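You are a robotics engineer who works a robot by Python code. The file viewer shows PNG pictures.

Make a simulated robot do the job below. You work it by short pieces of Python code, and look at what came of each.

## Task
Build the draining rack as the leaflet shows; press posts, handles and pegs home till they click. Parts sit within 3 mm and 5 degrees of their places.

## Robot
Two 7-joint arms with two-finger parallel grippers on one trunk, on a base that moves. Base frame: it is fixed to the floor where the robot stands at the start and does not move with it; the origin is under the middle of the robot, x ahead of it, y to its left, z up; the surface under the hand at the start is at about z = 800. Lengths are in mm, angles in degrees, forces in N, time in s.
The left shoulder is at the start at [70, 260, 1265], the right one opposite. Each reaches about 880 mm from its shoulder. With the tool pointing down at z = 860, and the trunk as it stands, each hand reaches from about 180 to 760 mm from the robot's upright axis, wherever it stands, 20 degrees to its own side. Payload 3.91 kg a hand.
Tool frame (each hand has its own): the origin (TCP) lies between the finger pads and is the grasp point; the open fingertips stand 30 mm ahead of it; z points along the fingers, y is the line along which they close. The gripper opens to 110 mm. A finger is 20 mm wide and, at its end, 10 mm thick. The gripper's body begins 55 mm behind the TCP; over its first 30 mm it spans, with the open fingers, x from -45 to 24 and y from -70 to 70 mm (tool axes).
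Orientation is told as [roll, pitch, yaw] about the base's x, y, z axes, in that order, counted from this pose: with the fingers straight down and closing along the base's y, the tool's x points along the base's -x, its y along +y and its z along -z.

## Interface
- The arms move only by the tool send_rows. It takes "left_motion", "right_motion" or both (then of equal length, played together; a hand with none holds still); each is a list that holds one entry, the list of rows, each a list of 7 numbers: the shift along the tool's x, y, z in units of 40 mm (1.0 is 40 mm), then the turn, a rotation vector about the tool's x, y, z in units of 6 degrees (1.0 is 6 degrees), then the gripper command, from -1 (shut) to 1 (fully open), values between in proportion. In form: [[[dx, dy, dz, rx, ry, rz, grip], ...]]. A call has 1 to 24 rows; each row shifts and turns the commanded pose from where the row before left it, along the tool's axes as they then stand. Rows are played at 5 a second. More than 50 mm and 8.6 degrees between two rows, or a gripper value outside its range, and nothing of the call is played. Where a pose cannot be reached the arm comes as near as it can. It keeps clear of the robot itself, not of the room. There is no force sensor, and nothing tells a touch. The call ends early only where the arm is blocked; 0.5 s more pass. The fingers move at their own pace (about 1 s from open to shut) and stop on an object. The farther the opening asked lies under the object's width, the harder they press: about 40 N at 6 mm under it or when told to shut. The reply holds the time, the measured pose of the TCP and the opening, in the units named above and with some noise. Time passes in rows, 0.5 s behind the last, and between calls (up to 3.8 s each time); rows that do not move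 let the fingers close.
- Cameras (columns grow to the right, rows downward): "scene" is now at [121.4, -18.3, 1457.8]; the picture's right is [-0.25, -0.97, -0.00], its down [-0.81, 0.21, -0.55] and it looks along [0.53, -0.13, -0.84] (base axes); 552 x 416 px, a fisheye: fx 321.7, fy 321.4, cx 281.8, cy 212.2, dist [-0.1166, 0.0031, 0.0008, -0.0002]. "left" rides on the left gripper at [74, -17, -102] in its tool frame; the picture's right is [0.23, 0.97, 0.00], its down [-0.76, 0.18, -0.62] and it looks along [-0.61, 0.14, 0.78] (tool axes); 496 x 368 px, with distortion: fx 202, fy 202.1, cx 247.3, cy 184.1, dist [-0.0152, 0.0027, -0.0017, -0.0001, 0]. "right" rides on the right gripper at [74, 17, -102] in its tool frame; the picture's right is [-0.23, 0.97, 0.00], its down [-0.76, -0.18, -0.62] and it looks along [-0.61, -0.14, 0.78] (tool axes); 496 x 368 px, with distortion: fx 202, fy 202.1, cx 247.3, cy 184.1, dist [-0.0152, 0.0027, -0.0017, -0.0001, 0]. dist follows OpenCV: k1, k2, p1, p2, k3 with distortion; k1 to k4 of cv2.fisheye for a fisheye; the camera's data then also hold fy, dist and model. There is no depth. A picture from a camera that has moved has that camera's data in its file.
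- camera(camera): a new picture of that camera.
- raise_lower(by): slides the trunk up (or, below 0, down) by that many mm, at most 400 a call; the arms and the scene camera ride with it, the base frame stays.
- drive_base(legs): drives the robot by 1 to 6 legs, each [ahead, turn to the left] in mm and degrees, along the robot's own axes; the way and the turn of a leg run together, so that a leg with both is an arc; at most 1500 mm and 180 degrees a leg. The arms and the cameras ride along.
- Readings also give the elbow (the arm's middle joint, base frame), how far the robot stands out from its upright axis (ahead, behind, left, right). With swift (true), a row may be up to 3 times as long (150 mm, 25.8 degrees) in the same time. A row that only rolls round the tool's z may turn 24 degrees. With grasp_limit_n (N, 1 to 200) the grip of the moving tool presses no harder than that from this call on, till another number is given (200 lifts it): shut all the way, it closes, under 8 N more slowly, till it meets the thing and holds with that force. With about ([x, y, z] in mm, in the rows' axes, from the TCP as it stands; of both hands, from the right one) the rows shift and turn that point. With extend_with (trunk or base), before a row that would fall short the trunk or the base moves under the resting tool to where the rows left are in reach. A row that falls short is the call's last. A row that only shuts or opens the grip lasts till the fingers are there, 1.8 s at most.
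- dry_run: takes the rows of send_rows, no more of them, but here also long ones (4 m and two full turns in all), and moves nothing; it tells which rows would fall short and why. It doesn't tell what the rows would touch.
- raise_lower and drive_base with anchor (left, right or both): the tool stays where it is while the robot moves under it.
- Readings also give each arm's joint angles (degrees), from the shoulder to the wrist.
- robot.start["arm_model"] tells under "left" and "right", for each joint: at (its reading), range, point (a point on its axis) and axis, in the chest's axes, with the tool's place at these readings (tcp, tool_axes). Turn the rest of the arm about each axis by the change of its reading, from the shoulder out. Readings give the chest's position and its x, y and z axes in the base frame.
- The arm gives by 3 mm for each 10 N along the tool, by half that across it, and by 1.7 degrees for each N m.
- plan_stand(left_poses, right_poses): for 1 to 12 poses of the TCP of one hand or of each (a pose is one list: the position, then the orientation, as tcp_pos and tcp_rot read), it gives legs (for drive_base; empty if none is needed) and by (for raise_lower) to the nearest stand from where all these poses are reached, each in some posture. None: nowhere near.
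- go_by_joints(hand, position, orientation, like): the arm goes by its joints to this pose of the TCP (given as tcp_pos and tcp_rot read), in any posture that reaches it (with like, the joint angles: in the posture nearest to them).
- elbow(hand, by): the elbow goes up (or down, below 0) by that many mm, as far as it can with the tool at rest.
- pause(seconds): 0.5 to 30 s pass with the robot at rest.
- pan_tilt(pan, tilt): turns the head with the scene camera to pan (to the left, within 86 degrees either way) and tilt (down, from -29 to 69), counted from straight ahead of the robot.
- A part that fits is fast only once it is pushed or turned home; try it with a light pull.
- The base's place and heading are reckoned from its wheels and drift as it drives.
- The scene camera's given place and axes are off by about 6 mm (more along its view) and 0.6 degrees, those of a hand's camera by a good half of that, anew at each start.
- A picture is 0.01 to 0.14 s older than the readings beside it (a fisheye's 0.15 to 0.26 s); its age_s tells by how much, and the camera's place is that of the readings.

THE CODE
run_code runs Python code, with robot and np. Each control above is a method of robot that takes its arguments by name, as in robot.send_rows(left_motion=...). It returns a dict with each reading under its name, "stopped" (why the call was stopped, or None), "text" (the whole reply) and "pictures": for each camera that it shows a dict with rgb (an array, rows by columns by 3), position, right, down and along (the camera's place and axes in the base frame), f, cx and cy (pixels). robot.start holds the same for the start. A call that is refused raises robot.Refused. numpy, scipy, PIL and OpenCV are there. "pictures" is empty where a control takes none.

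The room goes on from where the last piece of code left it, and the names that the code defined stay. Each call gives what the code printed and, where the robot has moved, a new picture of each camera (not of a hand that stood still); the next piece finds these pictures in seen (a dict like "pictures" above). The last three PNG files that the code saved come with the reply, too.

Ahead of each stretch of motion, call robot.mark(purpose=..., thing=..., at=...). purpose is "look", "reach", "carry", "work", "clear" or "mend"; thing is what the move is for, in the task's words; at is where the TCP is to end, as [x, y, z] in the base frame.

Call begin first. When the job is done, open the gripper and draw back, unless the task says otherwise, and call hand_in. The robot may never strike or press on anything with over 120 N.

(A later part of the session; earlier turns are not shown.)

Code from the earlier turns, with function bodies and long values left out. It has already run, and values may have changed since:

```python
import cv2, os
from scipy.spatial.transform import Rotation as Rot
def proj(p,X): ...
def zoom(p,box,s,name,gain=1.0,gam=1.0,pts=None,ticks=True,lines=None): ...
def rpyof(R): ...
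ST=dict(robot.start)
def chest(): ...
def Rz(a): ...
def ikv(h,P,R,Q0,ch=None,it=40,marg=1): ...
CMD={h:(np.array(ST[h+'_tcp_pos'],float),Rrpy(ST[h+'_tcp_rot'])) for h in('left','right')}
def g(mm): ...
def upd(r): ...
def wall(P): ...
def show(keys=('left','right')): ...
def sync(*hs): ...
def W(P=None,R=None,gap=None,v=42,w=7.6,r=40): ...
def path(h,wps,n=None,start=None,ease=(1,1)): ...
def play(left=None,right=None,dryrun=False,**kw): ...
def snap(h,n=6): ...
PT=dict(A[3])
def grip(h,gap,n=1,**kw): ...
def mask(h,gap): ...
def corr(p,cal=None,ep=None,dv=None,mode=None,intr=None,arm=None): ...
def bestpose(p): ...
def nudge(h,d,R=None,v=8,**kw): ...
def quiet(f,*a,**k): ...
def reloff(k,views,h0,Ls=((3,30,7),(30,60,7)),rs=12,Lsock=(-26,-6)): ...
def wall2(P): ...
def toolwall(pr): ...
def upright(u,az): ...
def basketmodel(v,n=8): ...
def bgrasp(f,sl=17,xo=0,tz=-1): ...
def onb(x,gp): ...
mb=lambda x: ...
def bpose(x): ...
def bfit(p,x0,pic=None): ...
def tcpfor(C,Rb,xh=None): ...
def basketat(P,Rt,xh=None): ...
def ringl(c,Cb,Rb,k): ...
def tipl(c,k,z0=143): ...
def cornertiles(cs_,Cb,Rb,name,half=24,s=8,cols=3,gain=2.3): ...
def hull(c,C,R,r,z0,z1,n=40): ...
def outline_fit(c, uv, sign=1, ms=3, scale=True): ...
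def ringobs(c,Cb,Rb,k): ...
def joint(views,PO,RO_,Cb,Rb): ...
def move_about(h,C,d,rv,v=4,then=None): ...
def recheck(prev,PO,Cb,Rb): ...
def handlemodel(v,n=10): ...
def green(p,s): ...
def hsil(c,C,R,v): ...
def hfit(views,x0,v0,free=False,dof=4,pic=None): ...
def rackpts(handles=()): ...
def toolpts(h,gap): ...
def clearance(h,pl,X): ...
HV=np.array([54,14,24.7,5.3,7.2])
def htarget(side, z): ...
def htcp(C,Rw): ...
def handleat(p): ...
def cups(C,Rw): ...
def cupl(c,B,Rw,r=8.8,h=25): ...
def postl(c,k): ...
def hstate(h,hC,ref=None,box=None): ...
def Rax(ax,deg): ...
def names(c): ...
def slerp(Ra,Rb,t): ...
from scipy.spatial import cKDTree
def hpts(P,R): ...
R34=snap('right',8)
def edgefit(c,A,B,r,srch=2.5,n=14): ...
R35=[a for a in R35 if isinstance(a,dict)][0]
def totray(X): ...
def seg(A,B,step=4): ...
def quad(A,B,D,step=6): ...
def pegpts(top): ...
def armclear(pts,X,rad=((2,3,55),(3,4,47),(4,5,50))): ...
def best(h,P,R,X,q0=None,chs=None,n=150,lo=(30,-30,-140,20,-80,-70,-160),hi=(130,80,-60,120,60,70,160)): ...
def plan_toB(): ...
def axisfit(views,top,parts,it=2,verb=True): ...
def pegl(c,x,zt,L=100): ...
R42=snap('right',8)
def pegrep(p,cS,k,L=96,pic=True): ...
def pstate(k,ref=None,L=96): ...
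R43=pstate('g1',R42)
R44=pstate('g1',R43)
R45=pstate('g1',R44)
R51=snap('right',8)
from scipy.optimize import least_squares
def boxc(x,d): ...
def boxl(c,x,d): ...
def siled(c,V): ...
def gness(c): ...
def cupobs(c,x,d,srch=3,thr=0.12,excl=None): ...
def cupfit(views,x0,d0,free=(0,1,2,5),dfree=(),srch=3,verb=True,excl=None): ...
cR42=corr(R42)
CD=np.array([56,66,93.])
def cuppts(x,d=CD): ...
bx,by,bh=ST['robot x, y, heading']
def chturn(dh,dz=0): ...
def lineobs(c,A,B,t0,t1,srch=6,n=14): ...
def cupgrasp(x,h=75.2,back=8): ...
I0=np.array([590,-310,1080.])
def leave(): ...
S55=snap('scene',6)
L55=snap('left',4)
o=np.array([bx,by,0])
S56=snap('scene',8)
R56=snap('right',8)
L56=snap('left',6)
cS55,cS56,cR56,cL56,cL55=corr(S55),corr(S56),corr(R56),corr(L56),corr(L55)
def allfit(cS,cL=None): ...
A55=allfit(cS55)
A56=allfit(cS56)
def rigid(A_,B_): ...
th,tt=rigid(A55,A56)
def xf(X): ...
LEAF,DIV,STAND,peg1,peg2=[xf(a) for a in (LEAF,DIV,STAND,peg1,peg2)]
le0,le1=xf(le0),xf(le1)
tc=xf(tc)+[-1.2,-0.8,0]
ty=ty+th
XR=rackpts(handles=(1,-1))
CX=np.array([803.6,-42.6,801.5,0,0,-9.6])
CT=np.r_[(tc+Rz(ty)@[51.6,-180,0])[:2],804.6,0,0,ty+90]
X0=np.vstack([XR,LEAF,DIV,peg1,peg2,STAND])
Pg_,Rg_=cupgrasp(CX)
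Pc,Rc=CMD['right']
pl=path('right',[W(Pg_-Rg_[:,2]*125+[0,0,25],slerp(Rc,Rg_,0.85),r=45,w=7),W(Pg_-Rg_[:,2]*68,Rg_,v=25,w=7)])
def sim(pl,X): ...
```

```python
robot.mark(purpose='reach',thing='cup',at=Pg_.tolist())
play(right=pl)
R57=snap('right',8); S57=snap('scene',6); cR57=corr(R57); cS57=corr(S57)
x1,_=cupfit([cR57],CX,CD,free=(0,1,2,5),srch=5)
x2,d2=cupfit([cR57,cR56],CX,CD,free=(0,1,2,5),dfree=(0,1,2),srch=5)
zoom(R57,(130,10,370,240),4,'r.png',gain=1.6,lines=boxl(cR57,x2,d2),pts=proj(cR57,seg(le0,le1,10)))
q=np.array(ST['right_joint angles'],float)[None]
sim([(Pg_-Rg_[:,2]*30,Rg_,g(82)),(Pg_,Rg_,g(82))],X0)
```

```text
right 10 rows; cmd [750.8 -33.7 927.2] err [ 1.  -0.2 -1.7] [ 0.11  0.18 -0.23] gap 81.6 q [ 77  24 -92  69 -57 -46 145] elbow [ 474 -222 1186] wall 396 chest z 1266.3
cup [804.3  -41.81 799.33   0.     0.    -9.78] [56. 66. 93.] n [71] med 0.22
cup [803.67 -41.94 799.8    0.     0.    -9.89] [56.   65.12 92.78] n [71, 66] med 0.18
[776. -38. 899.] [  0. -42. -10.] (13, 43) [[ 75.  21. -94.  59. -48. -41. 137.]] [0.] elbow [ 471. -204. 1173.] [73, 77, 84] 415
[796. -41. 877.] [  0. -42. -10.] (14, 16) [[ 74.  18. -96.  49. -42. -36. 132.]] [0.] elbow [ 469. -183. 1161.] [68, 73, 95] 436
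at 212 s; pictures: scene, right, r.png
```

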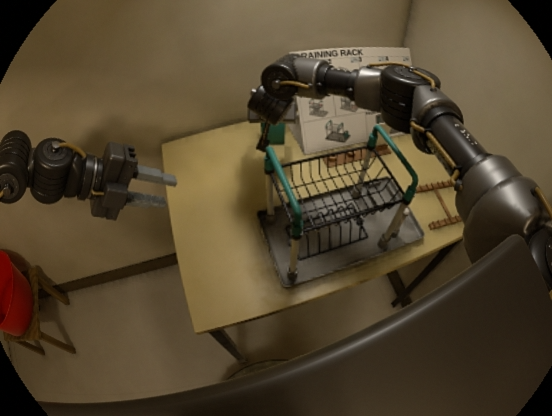

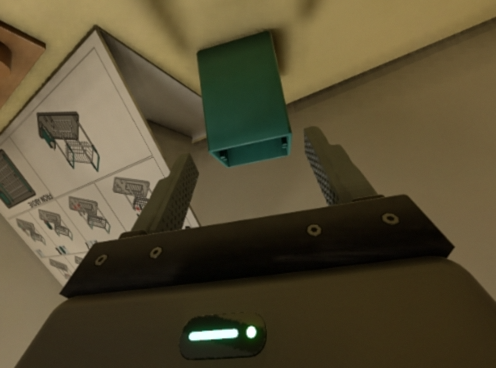

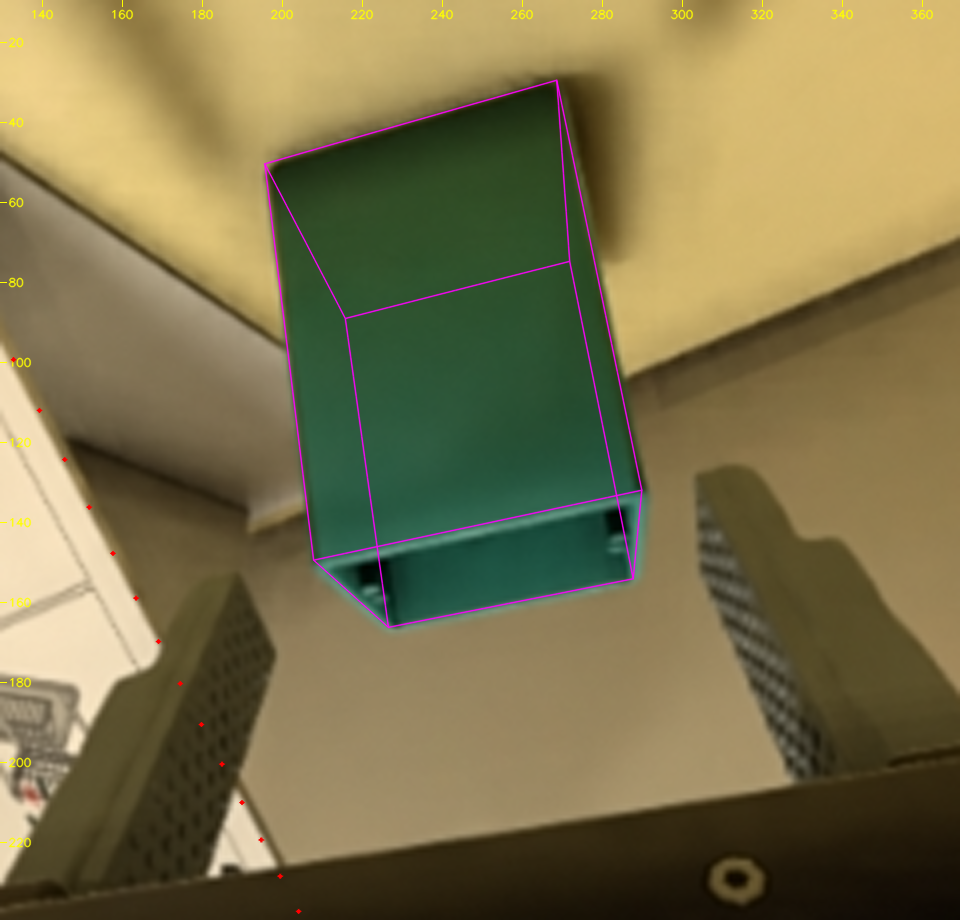

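```python
CX=np.array([803.8,-41.9,800.3,0,0,-9.85]);CD=np.array([56,65.6,93.])
Pg_,Rg_=cupgrasp(CX,h=75.5)
robot.mark(purpose='reach',thing='cup',at=Pg_.tolist())
play(right=path('right',[W(Pg_,Rg_,v=22)]))
R58=snap('right',8); cR58=corr(R58)
x3,_=cupfit([cR58],CX,CD,free=(0,1,5),srch=4)
x4,d4=cupfit([cR58,cR57,cR56],CX,CD,free=(0,1,2,5),dfree=(0,1,2),srch=4)
Pb,Rb=bestpose(R58);print('tcp in cup frame',Rz(-x3[5])@(Pb-x3[:3]),rpyof(Rb))
zoom(R58,(100,10,400,260),3.5,'r.png',gain=1.6,lines=boxl(cR58,x3,CD),pts=proj(cR58,seg(le0,le1,10)))
```

```text
right 5 rows; cmd [795.9 -40.5 875.8] err [1.1 1.1 0. ] [-0.02 -0.1   0.25] gap 81.6 q [ 74  18 -97  49 -42 -36 133] elbow [ 467 -184 1162] wall 436 chest z 1266.6
cup [804.38 -40.67 800.3    0.     0.    -9.71] [56.  65.6 93. ] n [63] med 0.40
cup [803.57 -41.45 799.47   0.     0.   -10.22] [54.01 65.76 94.09] n [63, 71, 66] med 0.47
tcp in cup frame [-7.34 -1.02 75.33] [ -0.14 -42.16  -9.52]
at 213 s; pictures: scene, right, r.png
```

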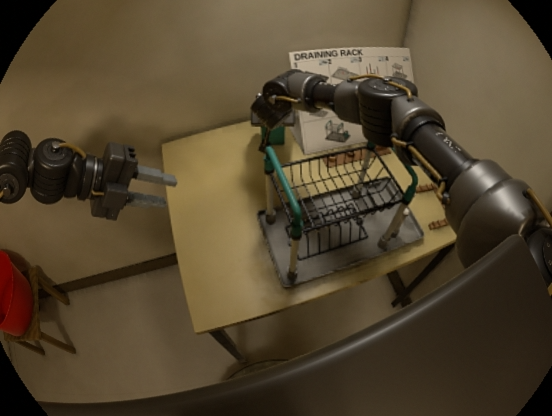

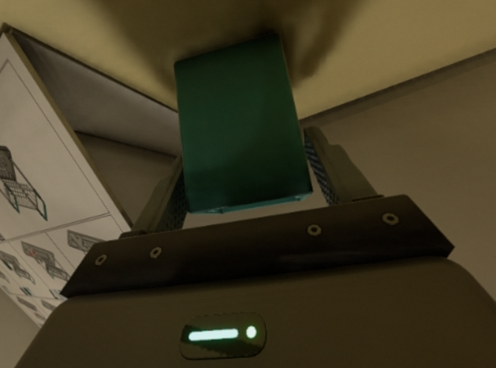

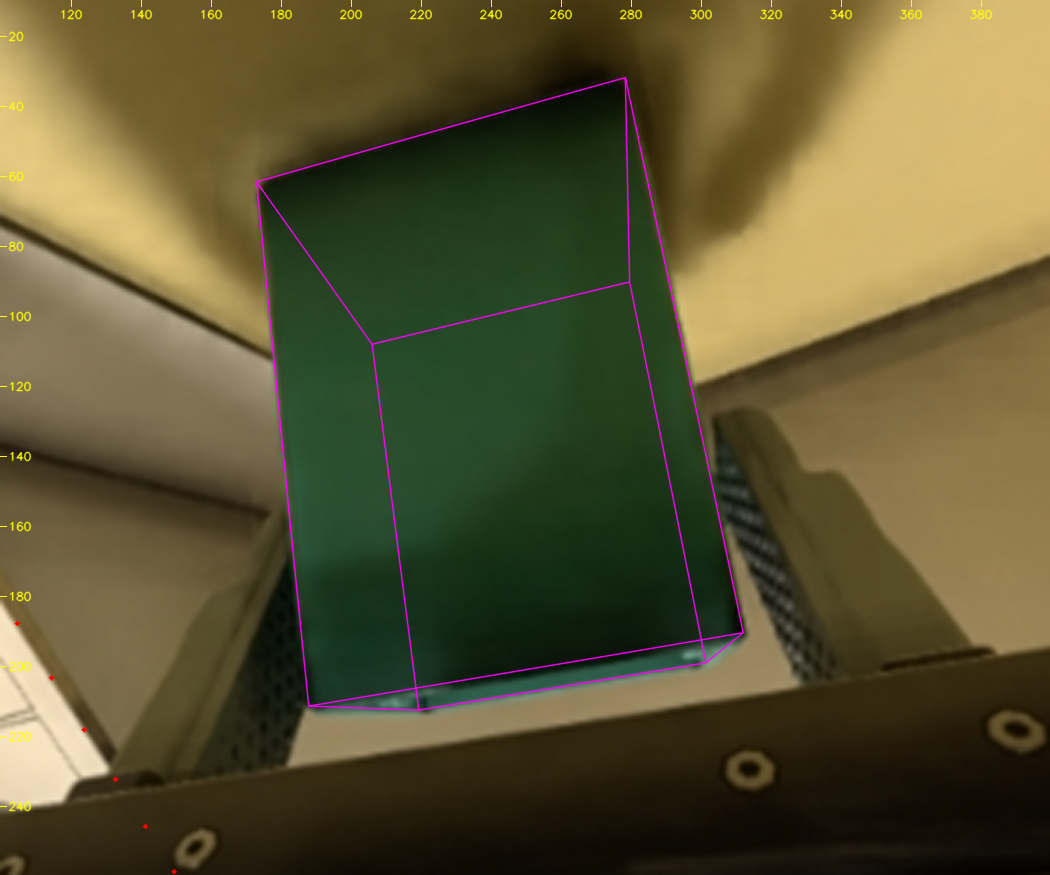

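```python
grip('right',0,grasp_limit_n=28)
R59=snap('right',8); cR59=corr(R59)
x5,_=cupfit([cR59],x3,CD,free=(0,1,5),srch=4)
Pb,Rb=bestpose(R59);print('tcp in cup frame',Rz(-x5[5])@(Pb-x5[:3]),rpyof(Rb))
kC=Rb.T@(x5[:3]-Pb); kC[1]=0; kR=Rb.T@Rz(rpyof(Rb)[2]); print(kC)
CL=cuppts(np.zeros(6))
def cupw(P,R): return CL@(R@kR).T+P+R@kC
Rp_=Rz(CT[5])@kR.T; Pp_=CT[:3]-Rp_@kC; print(Pp_,rpyof(Rp_))
Pc,Rc=CMD['right']
tr=cKDTree(X0)
def mk(w):
    return path('right',[W(Pc+[-4,1,28],Rc,v=16,r=12),W([w[0],w[1],w[2]],slerp(Rc,Rp_,w[3]),r=45,w=7.5,v=34),W([w[4],w[5],w[6]],slerp(Rc,Rp_,w[7]),r=50,w=7.5,v=34),W(Pp_+[w[8],w[9],w[10]],slerp(Rc,Rp_,0.97),r=25,w=7.5,v=34),W(Pp_+[0,0,31],Rp_,v=16)])
def score(w):
    pl=mk(w);cl_=np.array(clearance('right',pl,X0));cc=np.array([tr.query(cupw(p[0],p[1])[::5])[0].min() for p in pl])
    mid=slice(4,len(pl)-3)
    return min(cl_[mid].min(),cc[mid].min(),45)-0.6*len(pl),pl,cl_,cc
w=np.array([740,-50,1000,0.08,690,-190,1030,0.5,25,-8,75.]);sc=score(w)[0]
rs=np.random.RandomState(0)
for i in range(60):
    w2=w+rs.randn(11)*[8,10,10,.03,10,12,10,.04,6,4,8];s2=score(w2)[0]
    if s2>sc:w,sc=w2,s2
print(w.round(2),sc)
_,pl,cl_,cc=score(w);sim(pl,X0);print(cc.round())
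play(right=pl,dryrun=True)
```

```text
right gap 67.5 tcp [797.4, -39.5, 875.5] [0.0, -42.1, -9.6] err [ 1.5  1.  -0.3] None
cup [804.24 -41.44 800.3    0.     0.   -10.03] [56.  65.6 93. ] n [53] med 0.40
tcp in cup frame [-6.91 -0.32 75.05] [ -0.15 -42.17  -9.52]
[45.26  0.   60.27]
[ 543.41 -294.18  879.65] [ -0.15 -42.17  99.16]
[ 745.37   19.72 1023.01    0.12  697.67 -161.26 1045.5     0.58   45.94  -21.29   58.95] 19.200000000000003
[795. -40. 882.] [  0. -42. -10.] (54, 19) [[ 74.  18. -96.  50. -43. -36. 133.]] [0.] elbow [ 470. -184. 1165.] [71, 76, 97] 435
[793. -40. 895.] [  0. -42. -10.] (53, 26) [[ 76.  19. -95.  53. -45. -38. 134.]] [0.] elbow [ 471. -189. 1172.] [76, 81, 98] 429
[785. -31. 920.] [  0. -42.  -8.] (58, 45) [[ 78.  21. -94.  58. -49. -39. 136.]] [0.] elbow [ 474. -200. 1186.] [87, 92, 95] 419
[774. -17. 949.] [  0. -42.  -5.] (72, 68) [[ 80.  22. -93.  64. -53. -40. 138.]] [0.] elbow [ 477. -208. 1202.] [101, 107, 90] 410
[763.  -3. 978.] [  0. -42.  -2.] (91, 90) [[ 82.  23. -91.  69. -57. -40. 139.]] [0.] elbow [ 478. -213. 1217.] [115, 123, 92] 405
[ 750.    6. 1007.] [  0. -42.   3.] (107, 79) [[ 85.  25. -90.  75. -61. -39. 139.]] [0.] elbow [ 479. -225. 1234.] [131, 138, 101] 393
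[ 739.   -8. 1024.] [  0. -42.  11.] (105, 68) [[ 86.  31. -90.  83. -59. -35. 133.]] [0.] elbow [ 472. -262. 1244.] [143, 146, 111] 357
[ 731.  -33. 1030.] [  0. -42.  18.] (93, 83) [[ 86.  37. -90.  88. -54. -30. 124.]] [0.] elbow [ 459. -304. 1246.] [152, 146, 127] 318
[ 724.  -61. 1033.] [  0. -42.  26.] (85, 77) [[ 86.  43. -90.  91. -50. -24. 115.]] [0.] elbow [ 443. -341. 1248.] [163, 144, 126] 283
[ 717.  -88. 1036.] [  0. -42.  33.] (84, 66) [[ 86.  49. -90.  92. -47. -16. 105.]] [0.] elbow [ 426. -372. 1250.] [177, 144, 108] 255
[ 710. -115. 1040.] [ -0. -42.  41.] (90, 45) [[ 87.  53. -90.  91. -45.  -8.  96.]] [0.] elbow [ 409. -397. 1252.] [191, 148, 101] 234
[ 701. -142. 1040.] [ -0. -42.  48.] (102, 33) [[ 87.  57. -91.  90. -44.   1.  87.]] [0.] elbow [ 394. -416. 1254.] [203, 155, 102] 217
[ 689. -170. 1035.] [ -0. -42.  56.] (103, 50) [[ 87.  60. -92.  87. -44.  10.  77.]] [0.] elbow [ 381. -431. 1254.] [213, 161, 106] 204
[ 673. -196. 1021.] [ -0. -42.  63.] (86, 41) [[ 86.  63. -94.  85. -44.  18.  68.]] [0.] elbow [ 369. -443. 1252.] [219, 166, 110] 194
[ 656. -220. 1005.] [ -0. -42.  69.] (78, 37) [[ 86.  64. -96.  82. -45.  25.  59.]] [0.] elbow [ 360. -451. 1250.] [224, 169, 117] 188
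[ 639. -244.  988.] [ -0. -42.  76.] (70, 35) [[ 86.  65. -99.  79. -46.  32.  49.]] [0.] elbow [ 356. -455. 1248.] [226, 175, 129] 184
[ 622. -268.  971.] [ -0. -42.  83.] (62, 45) [[  86.   65. -103.   74.  -49.   38.   38.]] [0.] elbow [ 356. -455. 1247.] [225, 182, 145] 184
[ 605. -293.  954.] [ -0. -42.  90.] (60, 76) [[  87.   64. -108.   69.  -51.   45.   27.]] [0.] elbow [ 360. -451. 1246.] [222, 188, 163] 181
[ 587. -309.  938.] [ -0. -42.  95.] (66, 80) [[  87.   63. -113.   66.  -53.   50.   19.]] [0.] elbow [ 363. -448. 1244.] [219, 189, 164] 166
[ 571. -307.  928.] [ -0. -42.  97.] (62, 71) [[  86.   65. -113.   69.  -52.   49.   18.]] [0.] elbow [ 357. -454. 1240.] [221, 183, 161] 170
[ 559. -301.  920.] [ -0. -42.  98.] (54, 57) [[  84.   66. -112.   72.  -51.   47.   18.]] [0.] elbow [ 349. -460. 1237.] [224, 176, 155] 178
[ 548. -297.  914.] [ -0. -42.  99.] (49, 46) [[  83.   67. -112.   75.  -50.   45.   19.]] [0.] elbow [ 344. -464. 1235.] [226, 170, 144] 178
[ 543. -294.  911.] [ -0. -42.  99.] (47, 41) [[  83.   67. -111.   76.  -49.   44.   19.]] [0.] elbow [ 342. -466. 1234.] [227, 167, 139] 176
[38. 37. 39. 51. 68. 82. 75. 58. 45. 41. 48. 59. 71. 80. 62. 54. 39. 42. 58. 55. 44. 35. 31.]
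23 rows: every row is in reach
at 215 s; pictures: scene, right
```

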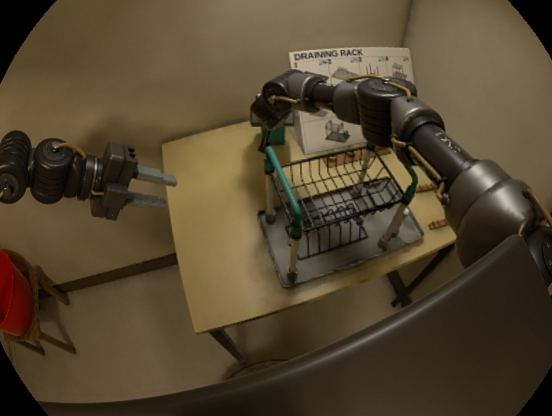

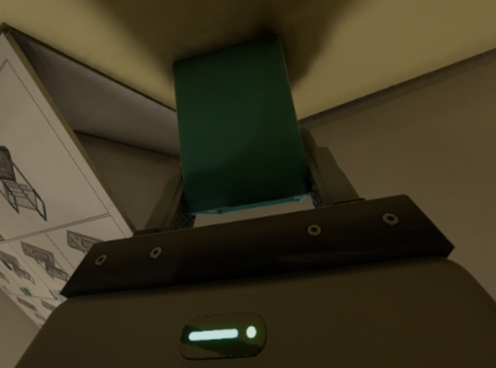

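```python
cR44=corr(R44)
zoom(R44,(15,20,165,150),7,'r.png',gain=2.2)
zoom(R51,(145,55,250,155),9,'r2.png',gain=2.2)
zoom(R59,(160,20,330,225),5,'r3.png',gain=2.5,gam=0.8)
```

```text
at 215 s; pictures: r.png, r2.png, r3.png
```

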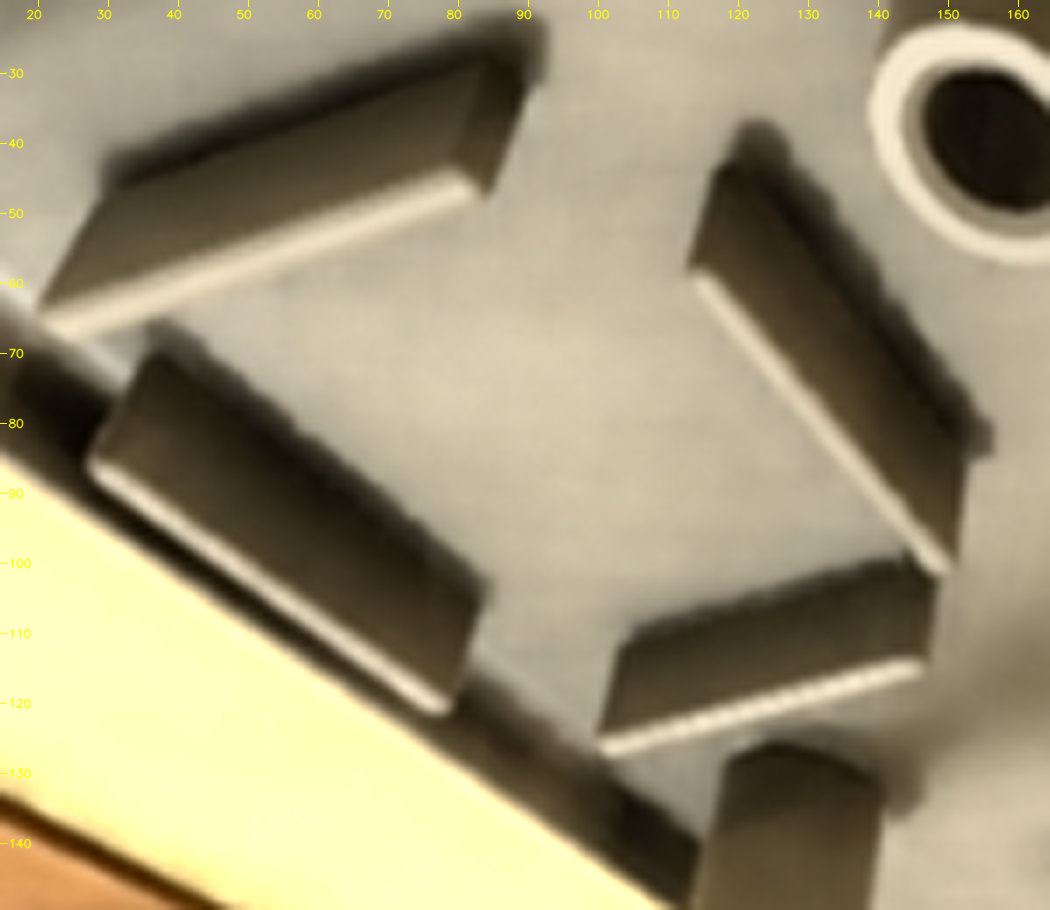

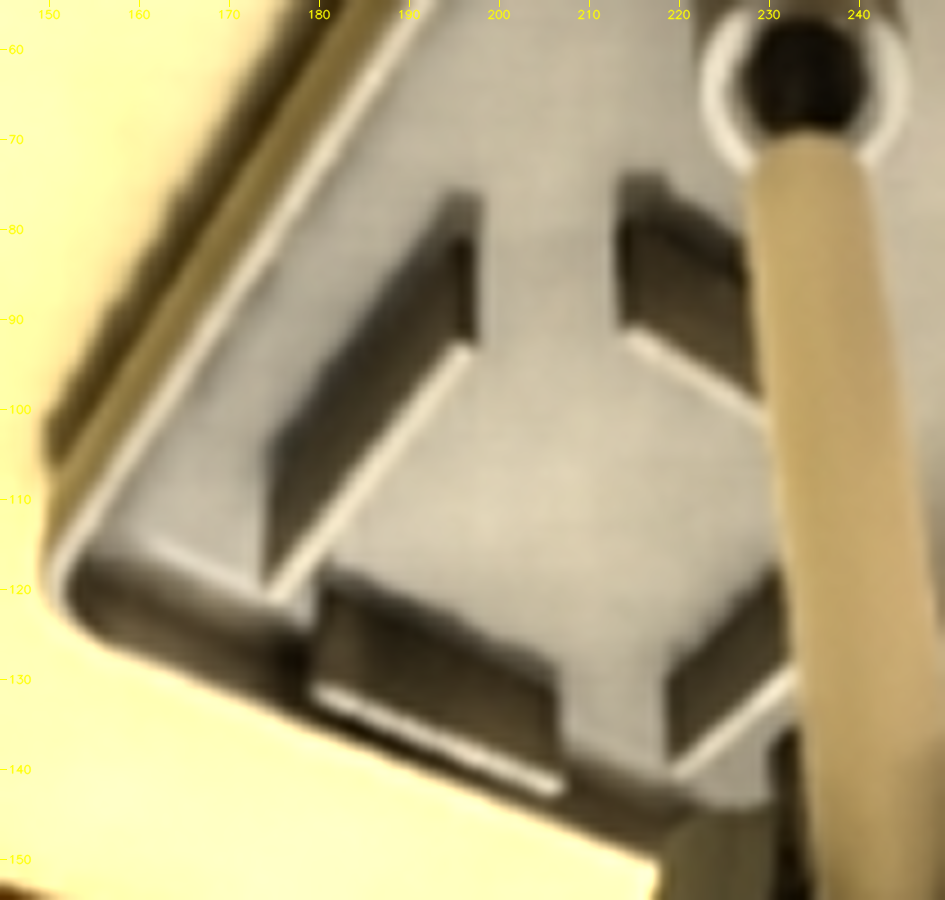

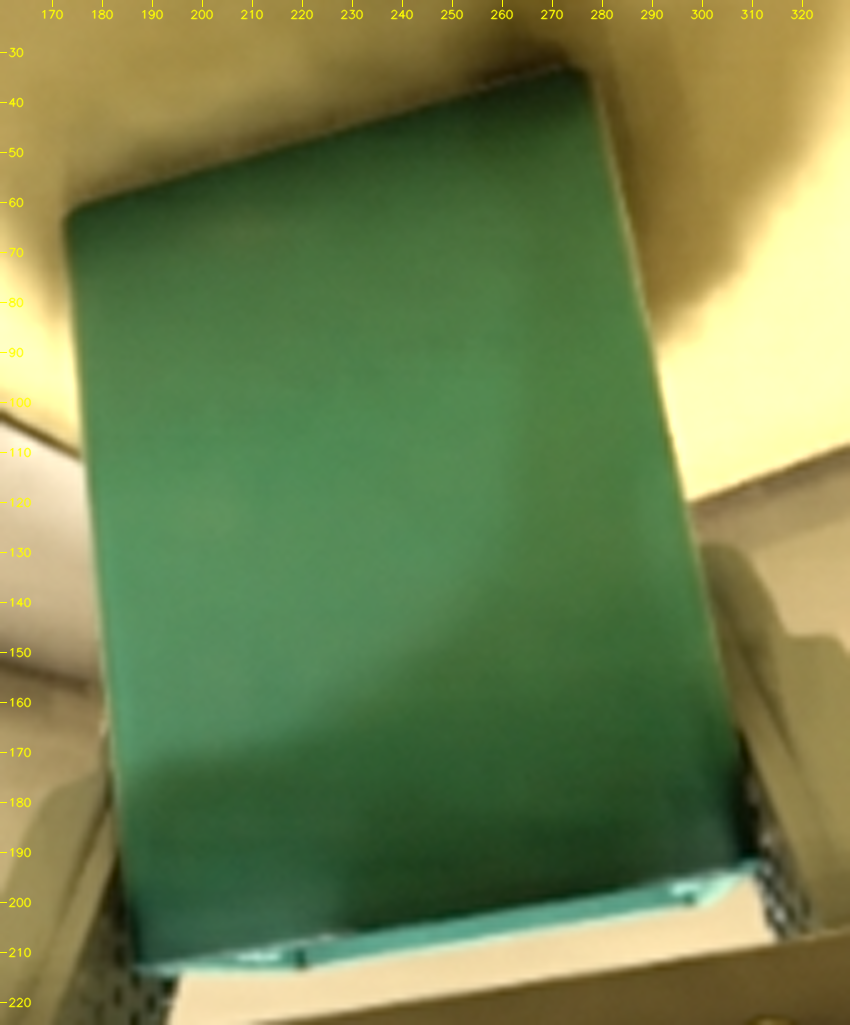

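```python
def gedges(x,dm_):
    """x: cx,cy,ztop,yaw(tray) ; dm_: inner half x, inner half y, thickness"""
    a,b_,t_=dm_;E=[]
    for s in (1,-1):
        for off,sg in ((0,1),(t_,-1)):   # sg: direction toward the bright top, in units of s
            E.append(([s*(a+off),-16,0],[s*(a+off),16,0],[s*sg,0,0]))
            E.append(([-21,s*(b_+off),0],[21,s*(b_+off),0],[0,s*sg,0]))
    R=Rz(x[3]);return [(R@np.array(A_)+x[:3],R@np.array(B_)+x[:3],R@np.array(n_)) for A_,B_,n_ in E]
def gobs(c,x,dm_,srch,use=None):
    im=(c['rgbf'] if 'rgbf' in c else c['rgb']).astype(np.float32).mean(2);O=[]
    G_=gness(c);m=cv2.dilate(mask(c['name'],c.get('gap',110)),np.ones((3,3),np.uint8)) if c['name']!='scene' else np.zeros(im.shape,np.uint8)
    s=np.arange(-srch-2,srch+2.01,0.1)
    for i,(A_,B_,n3) in enumerate(gedges(x,dm_)):
        if use is not None and i not in use: continue
        for t0,t1 in ((0,.33),(.33,.66),(.66,1)):
            X=A_+np.linspace(t0,t1,8)[:,None]*(B_-A_);uv=proj(c,X)
            if uv.min()<4 or uv[:,0].max()>im.shape[1]-5 or uv[:,1].max()>im.shape[0]-5: continue
            iu=uv.round().astype(int)
            if m[iu[:,1],iu[:,0]].any() or G_[iu[:,1],iu[:,0]].max()>0.05: continue
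            d=uv[-1]-uv[0];n_=np.array([d[1],-d[0]])/np.linalg.norm(d)
            if n_@(proj(c,X[:1]+n3)[0]-uv[0])<0:n_=-n_
            p_=(uv[:,None]+s[None,:,None]*n_).astype(np.float32)
            I=cv2.remap(im,p_[...,0],p_[...,1],cv2.INTER_CUBIC).mean(0)
            dd=np.gradient(cv2.GaussianBlur(I[None],(0,0),3)[0]);j=np.argmax(dd*(np.abs(s)<=srch))
            if dd[j]<0.5 or abs(s[j])>srch-0.15: continue
            O.append((i,(t0+t1)/2,proj(c,X.mean(0)[None])[0]+s[j]*n_,n_,min(1,dd[j]/2.5)))
    return O
def guidefit(views,x0,d0,free=(0,1,3),dfree=(),srch=4,use=None,verb=True):
    x=np.array(x0,float);d=np.array(d0,float)
    for it in range(4):
        OO=[gobs(c,x,d,srch if it<2 else 2,use) for c in views]
        def res(v):
            xx=x.copy();dd=d.copy();xx[list(free)]=v[:len(free)];dd[list(dfree)]=v[len(free):]
            E=gedges(xx,dd);r=[]
            for c,O in zip(views,OO):
                for i,t_,u0,n_,w_ in O: r.append(w_*(proj(c,(E[i][0]+t_*(E[i][1]-E[i][0]))[None])[0]-u0)@n_)
            return np.array(r)
        s_=least_squares(res,np.r_[x[list(free)],d[list(dfree)]],loss='soft_l1',f_scale=0.3)
        x[list(free)]=s_.x[:len(free)];d[list(dfree)]=s_.x[len(free):]
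    if verb: print('guides',x.round(2),d.round(2),'n',[len(O) for O in OO],'med %.2f'%np.median(np.abs(s_.fun)))
    return x,d
gx0=np.array([540.3,-289.9,823,8.94]);gd0=np.array([35,30.3,2.6])
for nm,p in (('R42',R42),('R43',R43),('R44',R44),('R45',R45),('R51',R51),('R34',R34),('R35',R35)):
    print(nm,end=' ');guidefit([corr(p)],gx0,gd0,dfree=(0,1,2))
gx,gd=guidefit([cR42,cR44,corr(R51),corr(R35)],gx0,gd0,free=(0,1,2,3),dfree=(0,1,2))
zoom(R44,(15,20,165,150),7,'r.png',gain=2.2,lines=[proj(cR44,seg(a,b_)) for a,b_,_ in gedges(gx,gd)])
```

```text
R42 guides [ 540.62 -289.06  823.      9.41] [35.29 30.05  2.98] n [24] med 0.10
R43 guides [ 540.78 -289.75  823.      9.37] [35.1  29.89  3.06] n [24] med 0.11
R44 guides [ 540.83 -290.17  823.      9.28] [34.92 29.75  3.16] n [24] med 0.08
R45 guides [ 541.03 -288.57  823.      9.41] [35.1  29.92  3.24] n [24] med 0.08
R51 guides [ 540.05 -290.74  823.      9.64] [34.69 29.61  3.5 ] n [19] med 0.13
R34 numpy/_core/fromnumeric.py:3860: RuntimeWarning: Mean of empty slice.
  return _methods._mean(a, axis=axis, dtype=dtype,
numpy/_core/_methods.py:144: RuntimeWarning: invalid value encountered in scalar divide
  ret = ret.dtype.type(ret / rcount)
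guides [ 202.85 -735.56  823.      5.86] [-368.96   30.25    2.96] n [0] med nan
R35 guides [-222.68 -409.15  823.      9.07] [-739.52   30.75    3.15] n [6] med 0.00
guides [ 542.59 -288.13  820.34    9.12] [35.63 30.34  3.19] n [24, 24, 19, 16] med 0.20
at 215 s; pictures: r.png
```

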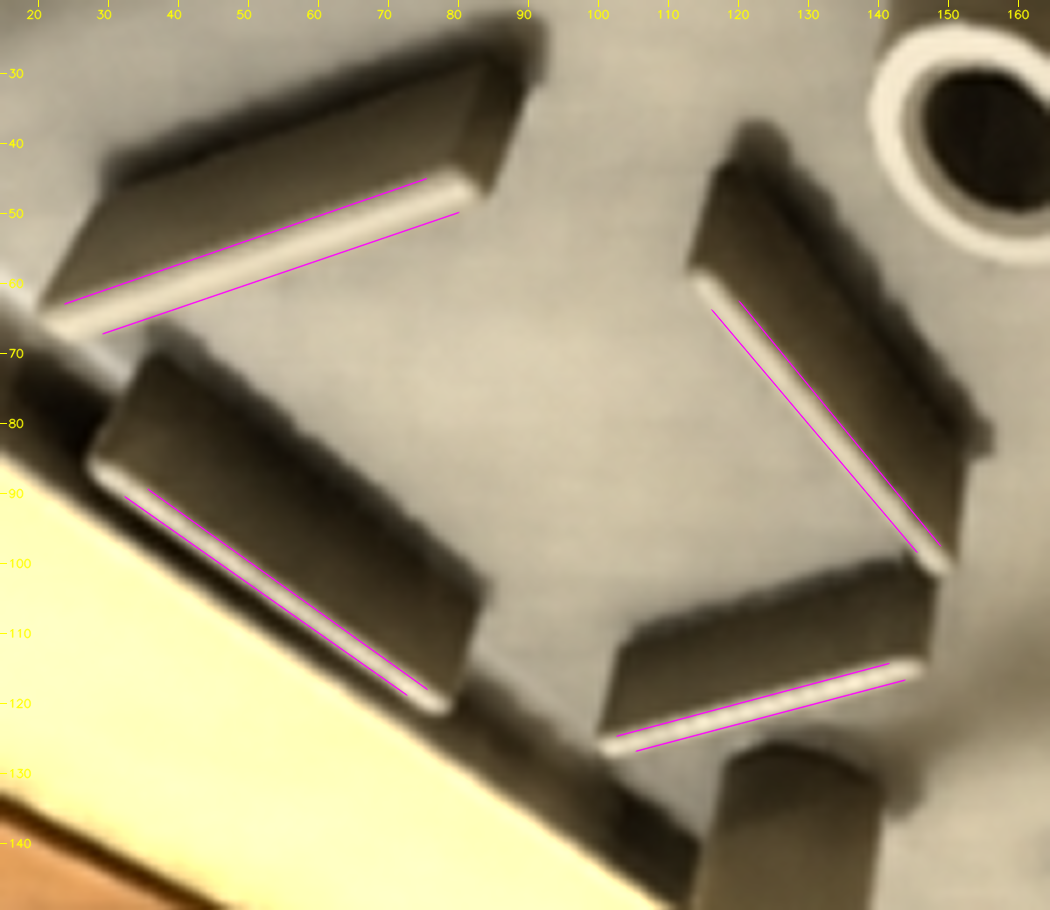

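```python
gd=np.array([35.1,29.95,3.1])
Gc=xf([540.5,-290.2,823]); print(Gc, CT)
CT=np.array([Gc[0],Gc[1],804.6,0,0,9.35+th+90])
# cup in hand from the three-view centre
Pb,Rb=bestpose(R58); kC=Rb.T@(np.array([803.7,-41.3,801.3])-Pb); kC[1]=0; kR=Rb.T@Rz(rpyof(Rb)[2]); print(kC)
Rp_=Rz(CT[5])@kR.T; Pp_=CT[:3]-Rp_@kC; print(Pp_,rpyof(Rp_))
def mk(w):
    return path('right',[W(Pc+[-4,1,28],Rc,v=16,r=12),W([w[0],w[1],w[2]],slerp(Rc,Rp_,w[3]),r=45,w=7.5,v=34),W([w[4],w[5],w[6]],slerp(Rc,Rp_,w[7]),r=50,w=7.5,v=34),W(Pp_+[w[8],w[9],w[10]],slerp(Rc,Rp_,0.97),r=25,w=7.5,v=34),W(Pp_+[0,0,29],Rp_,v=16)])
def score(w):
    pl=mk(w);cl_=np.array(clearance('right',pl,X0));cc=np.array([tr.query(cupw(p[0],p[1])[::5])[0].min() for p in pl])
    mid=slice(4,len(pl)-3);L_=sum(np.linalg.norm(a[0]-b_[0]) for a,b_ in zip(pl,pl[1:]))
    return min(cl_[mid].min(),cc[mid].min(),36)-0.05*L_,pl,cl_,cc
w=np.array([745,-35,1010,0.15,705,-170,1040,0.58,40,-18,60.]);sc=score(w)[0]
for i in range(90):
    w2=w+rs.randn(11)*[5,7,7,.03,7,8,7,.03,4,3,5];w2[1]=min(w2[1],-28);s2=score(w2)[0]
    if s2>sc:w,sc=w2,s2
print(w.round(2),sc)
_,pl,cl_,cc=score(w);sim(pl,X0);print(cc.round())
play(right=pl,dryrun=True)
```

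```text
[ 542.68 -287.62  823.  ] [ 542.46 -287.32  804.6     0.      0.     99.16]
[44.87  0.   59.64]
[ 543.67 -294.33  878.93] [ -0.14 -42.16  99.57]
[ 705.03  -31.37 1002.31    0.09  733.43 -185.93 1045.9     0.54   41.6   -12.4    73.24] 8.186717648572682
[795. -40. 882.] [  0. -42. -10.] (54, 19) [[ 74.  18. -96.  50. -43. -36. 133.]] [0.] elbow [ 470. -184. 1165.] [71, 76, 97] 435
[793. -40. 895.] [  0. -42. -10.] (53, 26) [[ 76.  19. -95.  53. -45. -38. 134.]] [0.] elbow [ 471. -189. 1172.] [76, 81, 98] 429
[779. -38. 919.] [  0. -42.  -8.] (51, 48) [[ 77.  22. -94.  61. -50. -40. 138.]] [0.] elbow [ 473. -210. 1185.] [84, 88, 90] 409
[757. -36. 944.] [  0. -42.  -6.] (58, 67) [[ 79.  26. -92.  71. -55. -43. 141.]] [0.] elbow [ 473. -233. 1199.] [95, 98, 75] 386
[734. -34. 969.] [  0. -42.  -3.] (70, 59) [[ 81.  29. -91.  80. -61. -44. 146.]] [0.] elbow [ 471. -250. 1211.] [109, 111, 69] 369
[715. -41. 995.] [  0. -42.   2.] (84, 48) [[ 83.  33. -90.  88. -64. -43. 145.]] [0.] elbow [ 466. -279. 1225.] [128, 125, 79] 342
[ 711.  -62. 1010.] [  0. -42.  10.] (82, 55) [[ 84.  40. -89.  93. -58. -38. 135.]] [0.] elbow [ 453. -318. 1234.] [145, 131, 107] 305
[ 715.  -85. 1017.] [  0. -42.  17.] (75, 58) [[ 84.  45. -89.  94. -52. -31. 123.]] [0.] elbow [ 437. -351. 1238.] [159, 131, 106] 275
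[ 719. -109. 1024.] [  0. -42.  25.] (73, 56) [[ 85.  50. -89.  93. -48. -23. 111.]] [0.] elbow [ 422. -377. 1241.] [174, 133, 94] 251
[ 724. -133. 1031.] [  0. -42.  32.] (76, 43) [[ 85.  53. -89.  90. -45. -13. 101.]] [0.] elbow [ 410. -396. 1246.] [186, 141, 94] 235
[ 726. -156. 1036.] [ -0. -42.  40.] (80, 43) [[ 86.  56. -90.  86. -44.  -4.  91.]] [0.] elbow [ 400. -409. 1250.] [196, 153, 105] 224
[ 723. -179. 1037.] [ -0. -42.  47.] (87, 63) [[ 87.  57. -91.  82. -45.   6.  82.]] [0.] elbow [ 392. -418. 1253.] [204, 165, 117] 215
[ 712. -200. 1032.] [ -0. -42.  55.] (98, 74) [[ 87.  59. -92.  79. -45.  14.  73.]] [0.] elbow [ 384. -427. 1254.] [210, 174, 126] 207
[ 692. -220. 1020.] [ -0. -42.  62.] (108, 63) [[ 87.  61. -94.  78. -46.  22.  64.]] [0.] elbow [ 374. -438. 1252.] [216, 178, 130] 199
[ 669. -239. 1005.] [ -0. -42.  70.] (96, 56) [[ 86.  63. -97.  77. -47.  28.  55.]] [0.] elbow [ 365. -447. 1251.] [221, 181, 136] 192
[ 645. -258.  990.] [ -0. -42.  77.] (79, 48) [[  87.   64. -100.   75.  -48.   35.   45.]] [0.] elbow [ 360. -452. 1250.] [224, 186, 145] 187
[ 622. -277.  975.] [ -0. -42.  84.] (65, 55) [[  87.   65. -104.   72.  -51.   41.   35.]] [0.] elbow [ 358. -453. 1250.] [226, 190, 155] 186
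[ 599. -295.  961.] [ -0. -42.  92.] (58, 79) [[  88.   64. -109.   69.  -54.   46.   24.]] [0.] elbow [ 360. -452. 1251.] [225, 193, 167] 179
[ 580. -303.  945.] [ -0. -42.  96.] (58, 84) [[  88.   64. -112.   69.  -54.   48.   19.]] [0.] elbow [ 358. -453. 1248.] [224, 188, 168] 173
[ 567. -301.  933.] [ -0. -42.  98.] (55, 69) [[  86.   65. -112.   71.  -53.   47.   18.]] [0.] elbow [ 353. -457. 1243.] [225, 181, 162] 177
[ 557. -298.  922.] [ -0. -42.  99.] (51, 56) [[  84.   66. -112.   73.  -51.   46.   18.]] [0.] elbow [ 349. -461. 1238.] [225, 174, 155] 180
[ 548. -296.  912.] [ -0. -42.  99.] (48, 45) [[  83.   67. -111.   75.  -50.   45.   18.]] [0.] elbow [ 345. -463. 1234.] [225, 168, 143] 178
[ 544. -294.  908.] [ -0. -42. 100.] (47, 40) [[  82.   67. -111.   76.  -49.   45.   18.]] [0.] elbow [ 344. -464. 1232.] [225, 165, 138] 178
[38. 37. 32. 34. 41. 48. 43. 37. 36. 37. 39. 45. 55. 63. 45. 43. 42. 44. 52. 49. 43. 35. 31.]
23 rows: every row is in reach
at 215 s; pictures: scene
```

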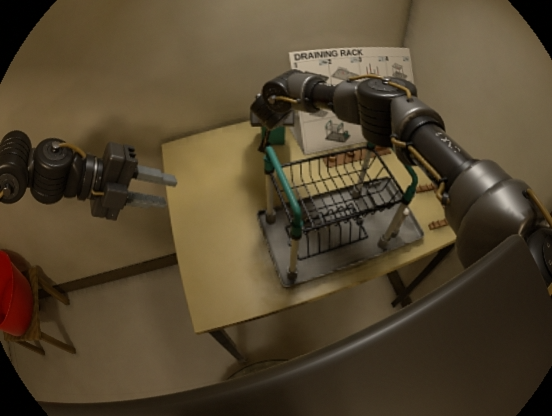

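```python
robot.mark(purpose='carry',thing='cup',at=Pp_.tolist())
play(right=pl)
R60=snap('right',8); cR60=corr(R60); S60=snap('scene',8); cS60=corr(S60); L60=snap('left',6)
Pb,Rb=bestpose(R60); Cw=Pb+Rb@kC; Rw=Rb@kR
xc=np.r_[Cw,Rot.from_matrix(Rw).as_euler('xyz',degrees=True)];print('cup by arm',xc)
CD=np.array([58,68,92.])
gx,_=guidefit([cR60],np.r_[Gc,CT[5]-90],gd,srch=4)
zoom(R60,(140,0,340,130),5.5,'r.png',gain=2.0,lines=[proj(cR60,seg(a,b_)) for a,b_,_ in gedges(gx,gd)]+boxl(cR60,xc,CD)[:4]+boxl(cR60,xc,CD)[8:])
zoom(R60,(140,0,340,130),5.5,'r2.png',gain=2.0)
zoom(S60,(350,130,450,230),8,'s.png',gain=1.5,lines=boxl(cS60,xc,CD))
```

```text
right 23 rows; cmd [ 543.7 -294.3  907.9] err [-0.5  0.1  0.6] [-0.19  0.15 -0.01] gap 67.5 q [  83   67 -111   76  -50   44   19] elbow [ 343 -463 1235] wall 179 chest z 1266.1
cup by arm [ 541.48 -287.78  834.17    0.11    0.1    99.59]
guides [ 542.69 -287.69  823.      9.31] [35.1  29.95  3.1 ] n [2] med 0.00
at 220 s; pictures: scene, right, r.png, r2.png, s.png
```

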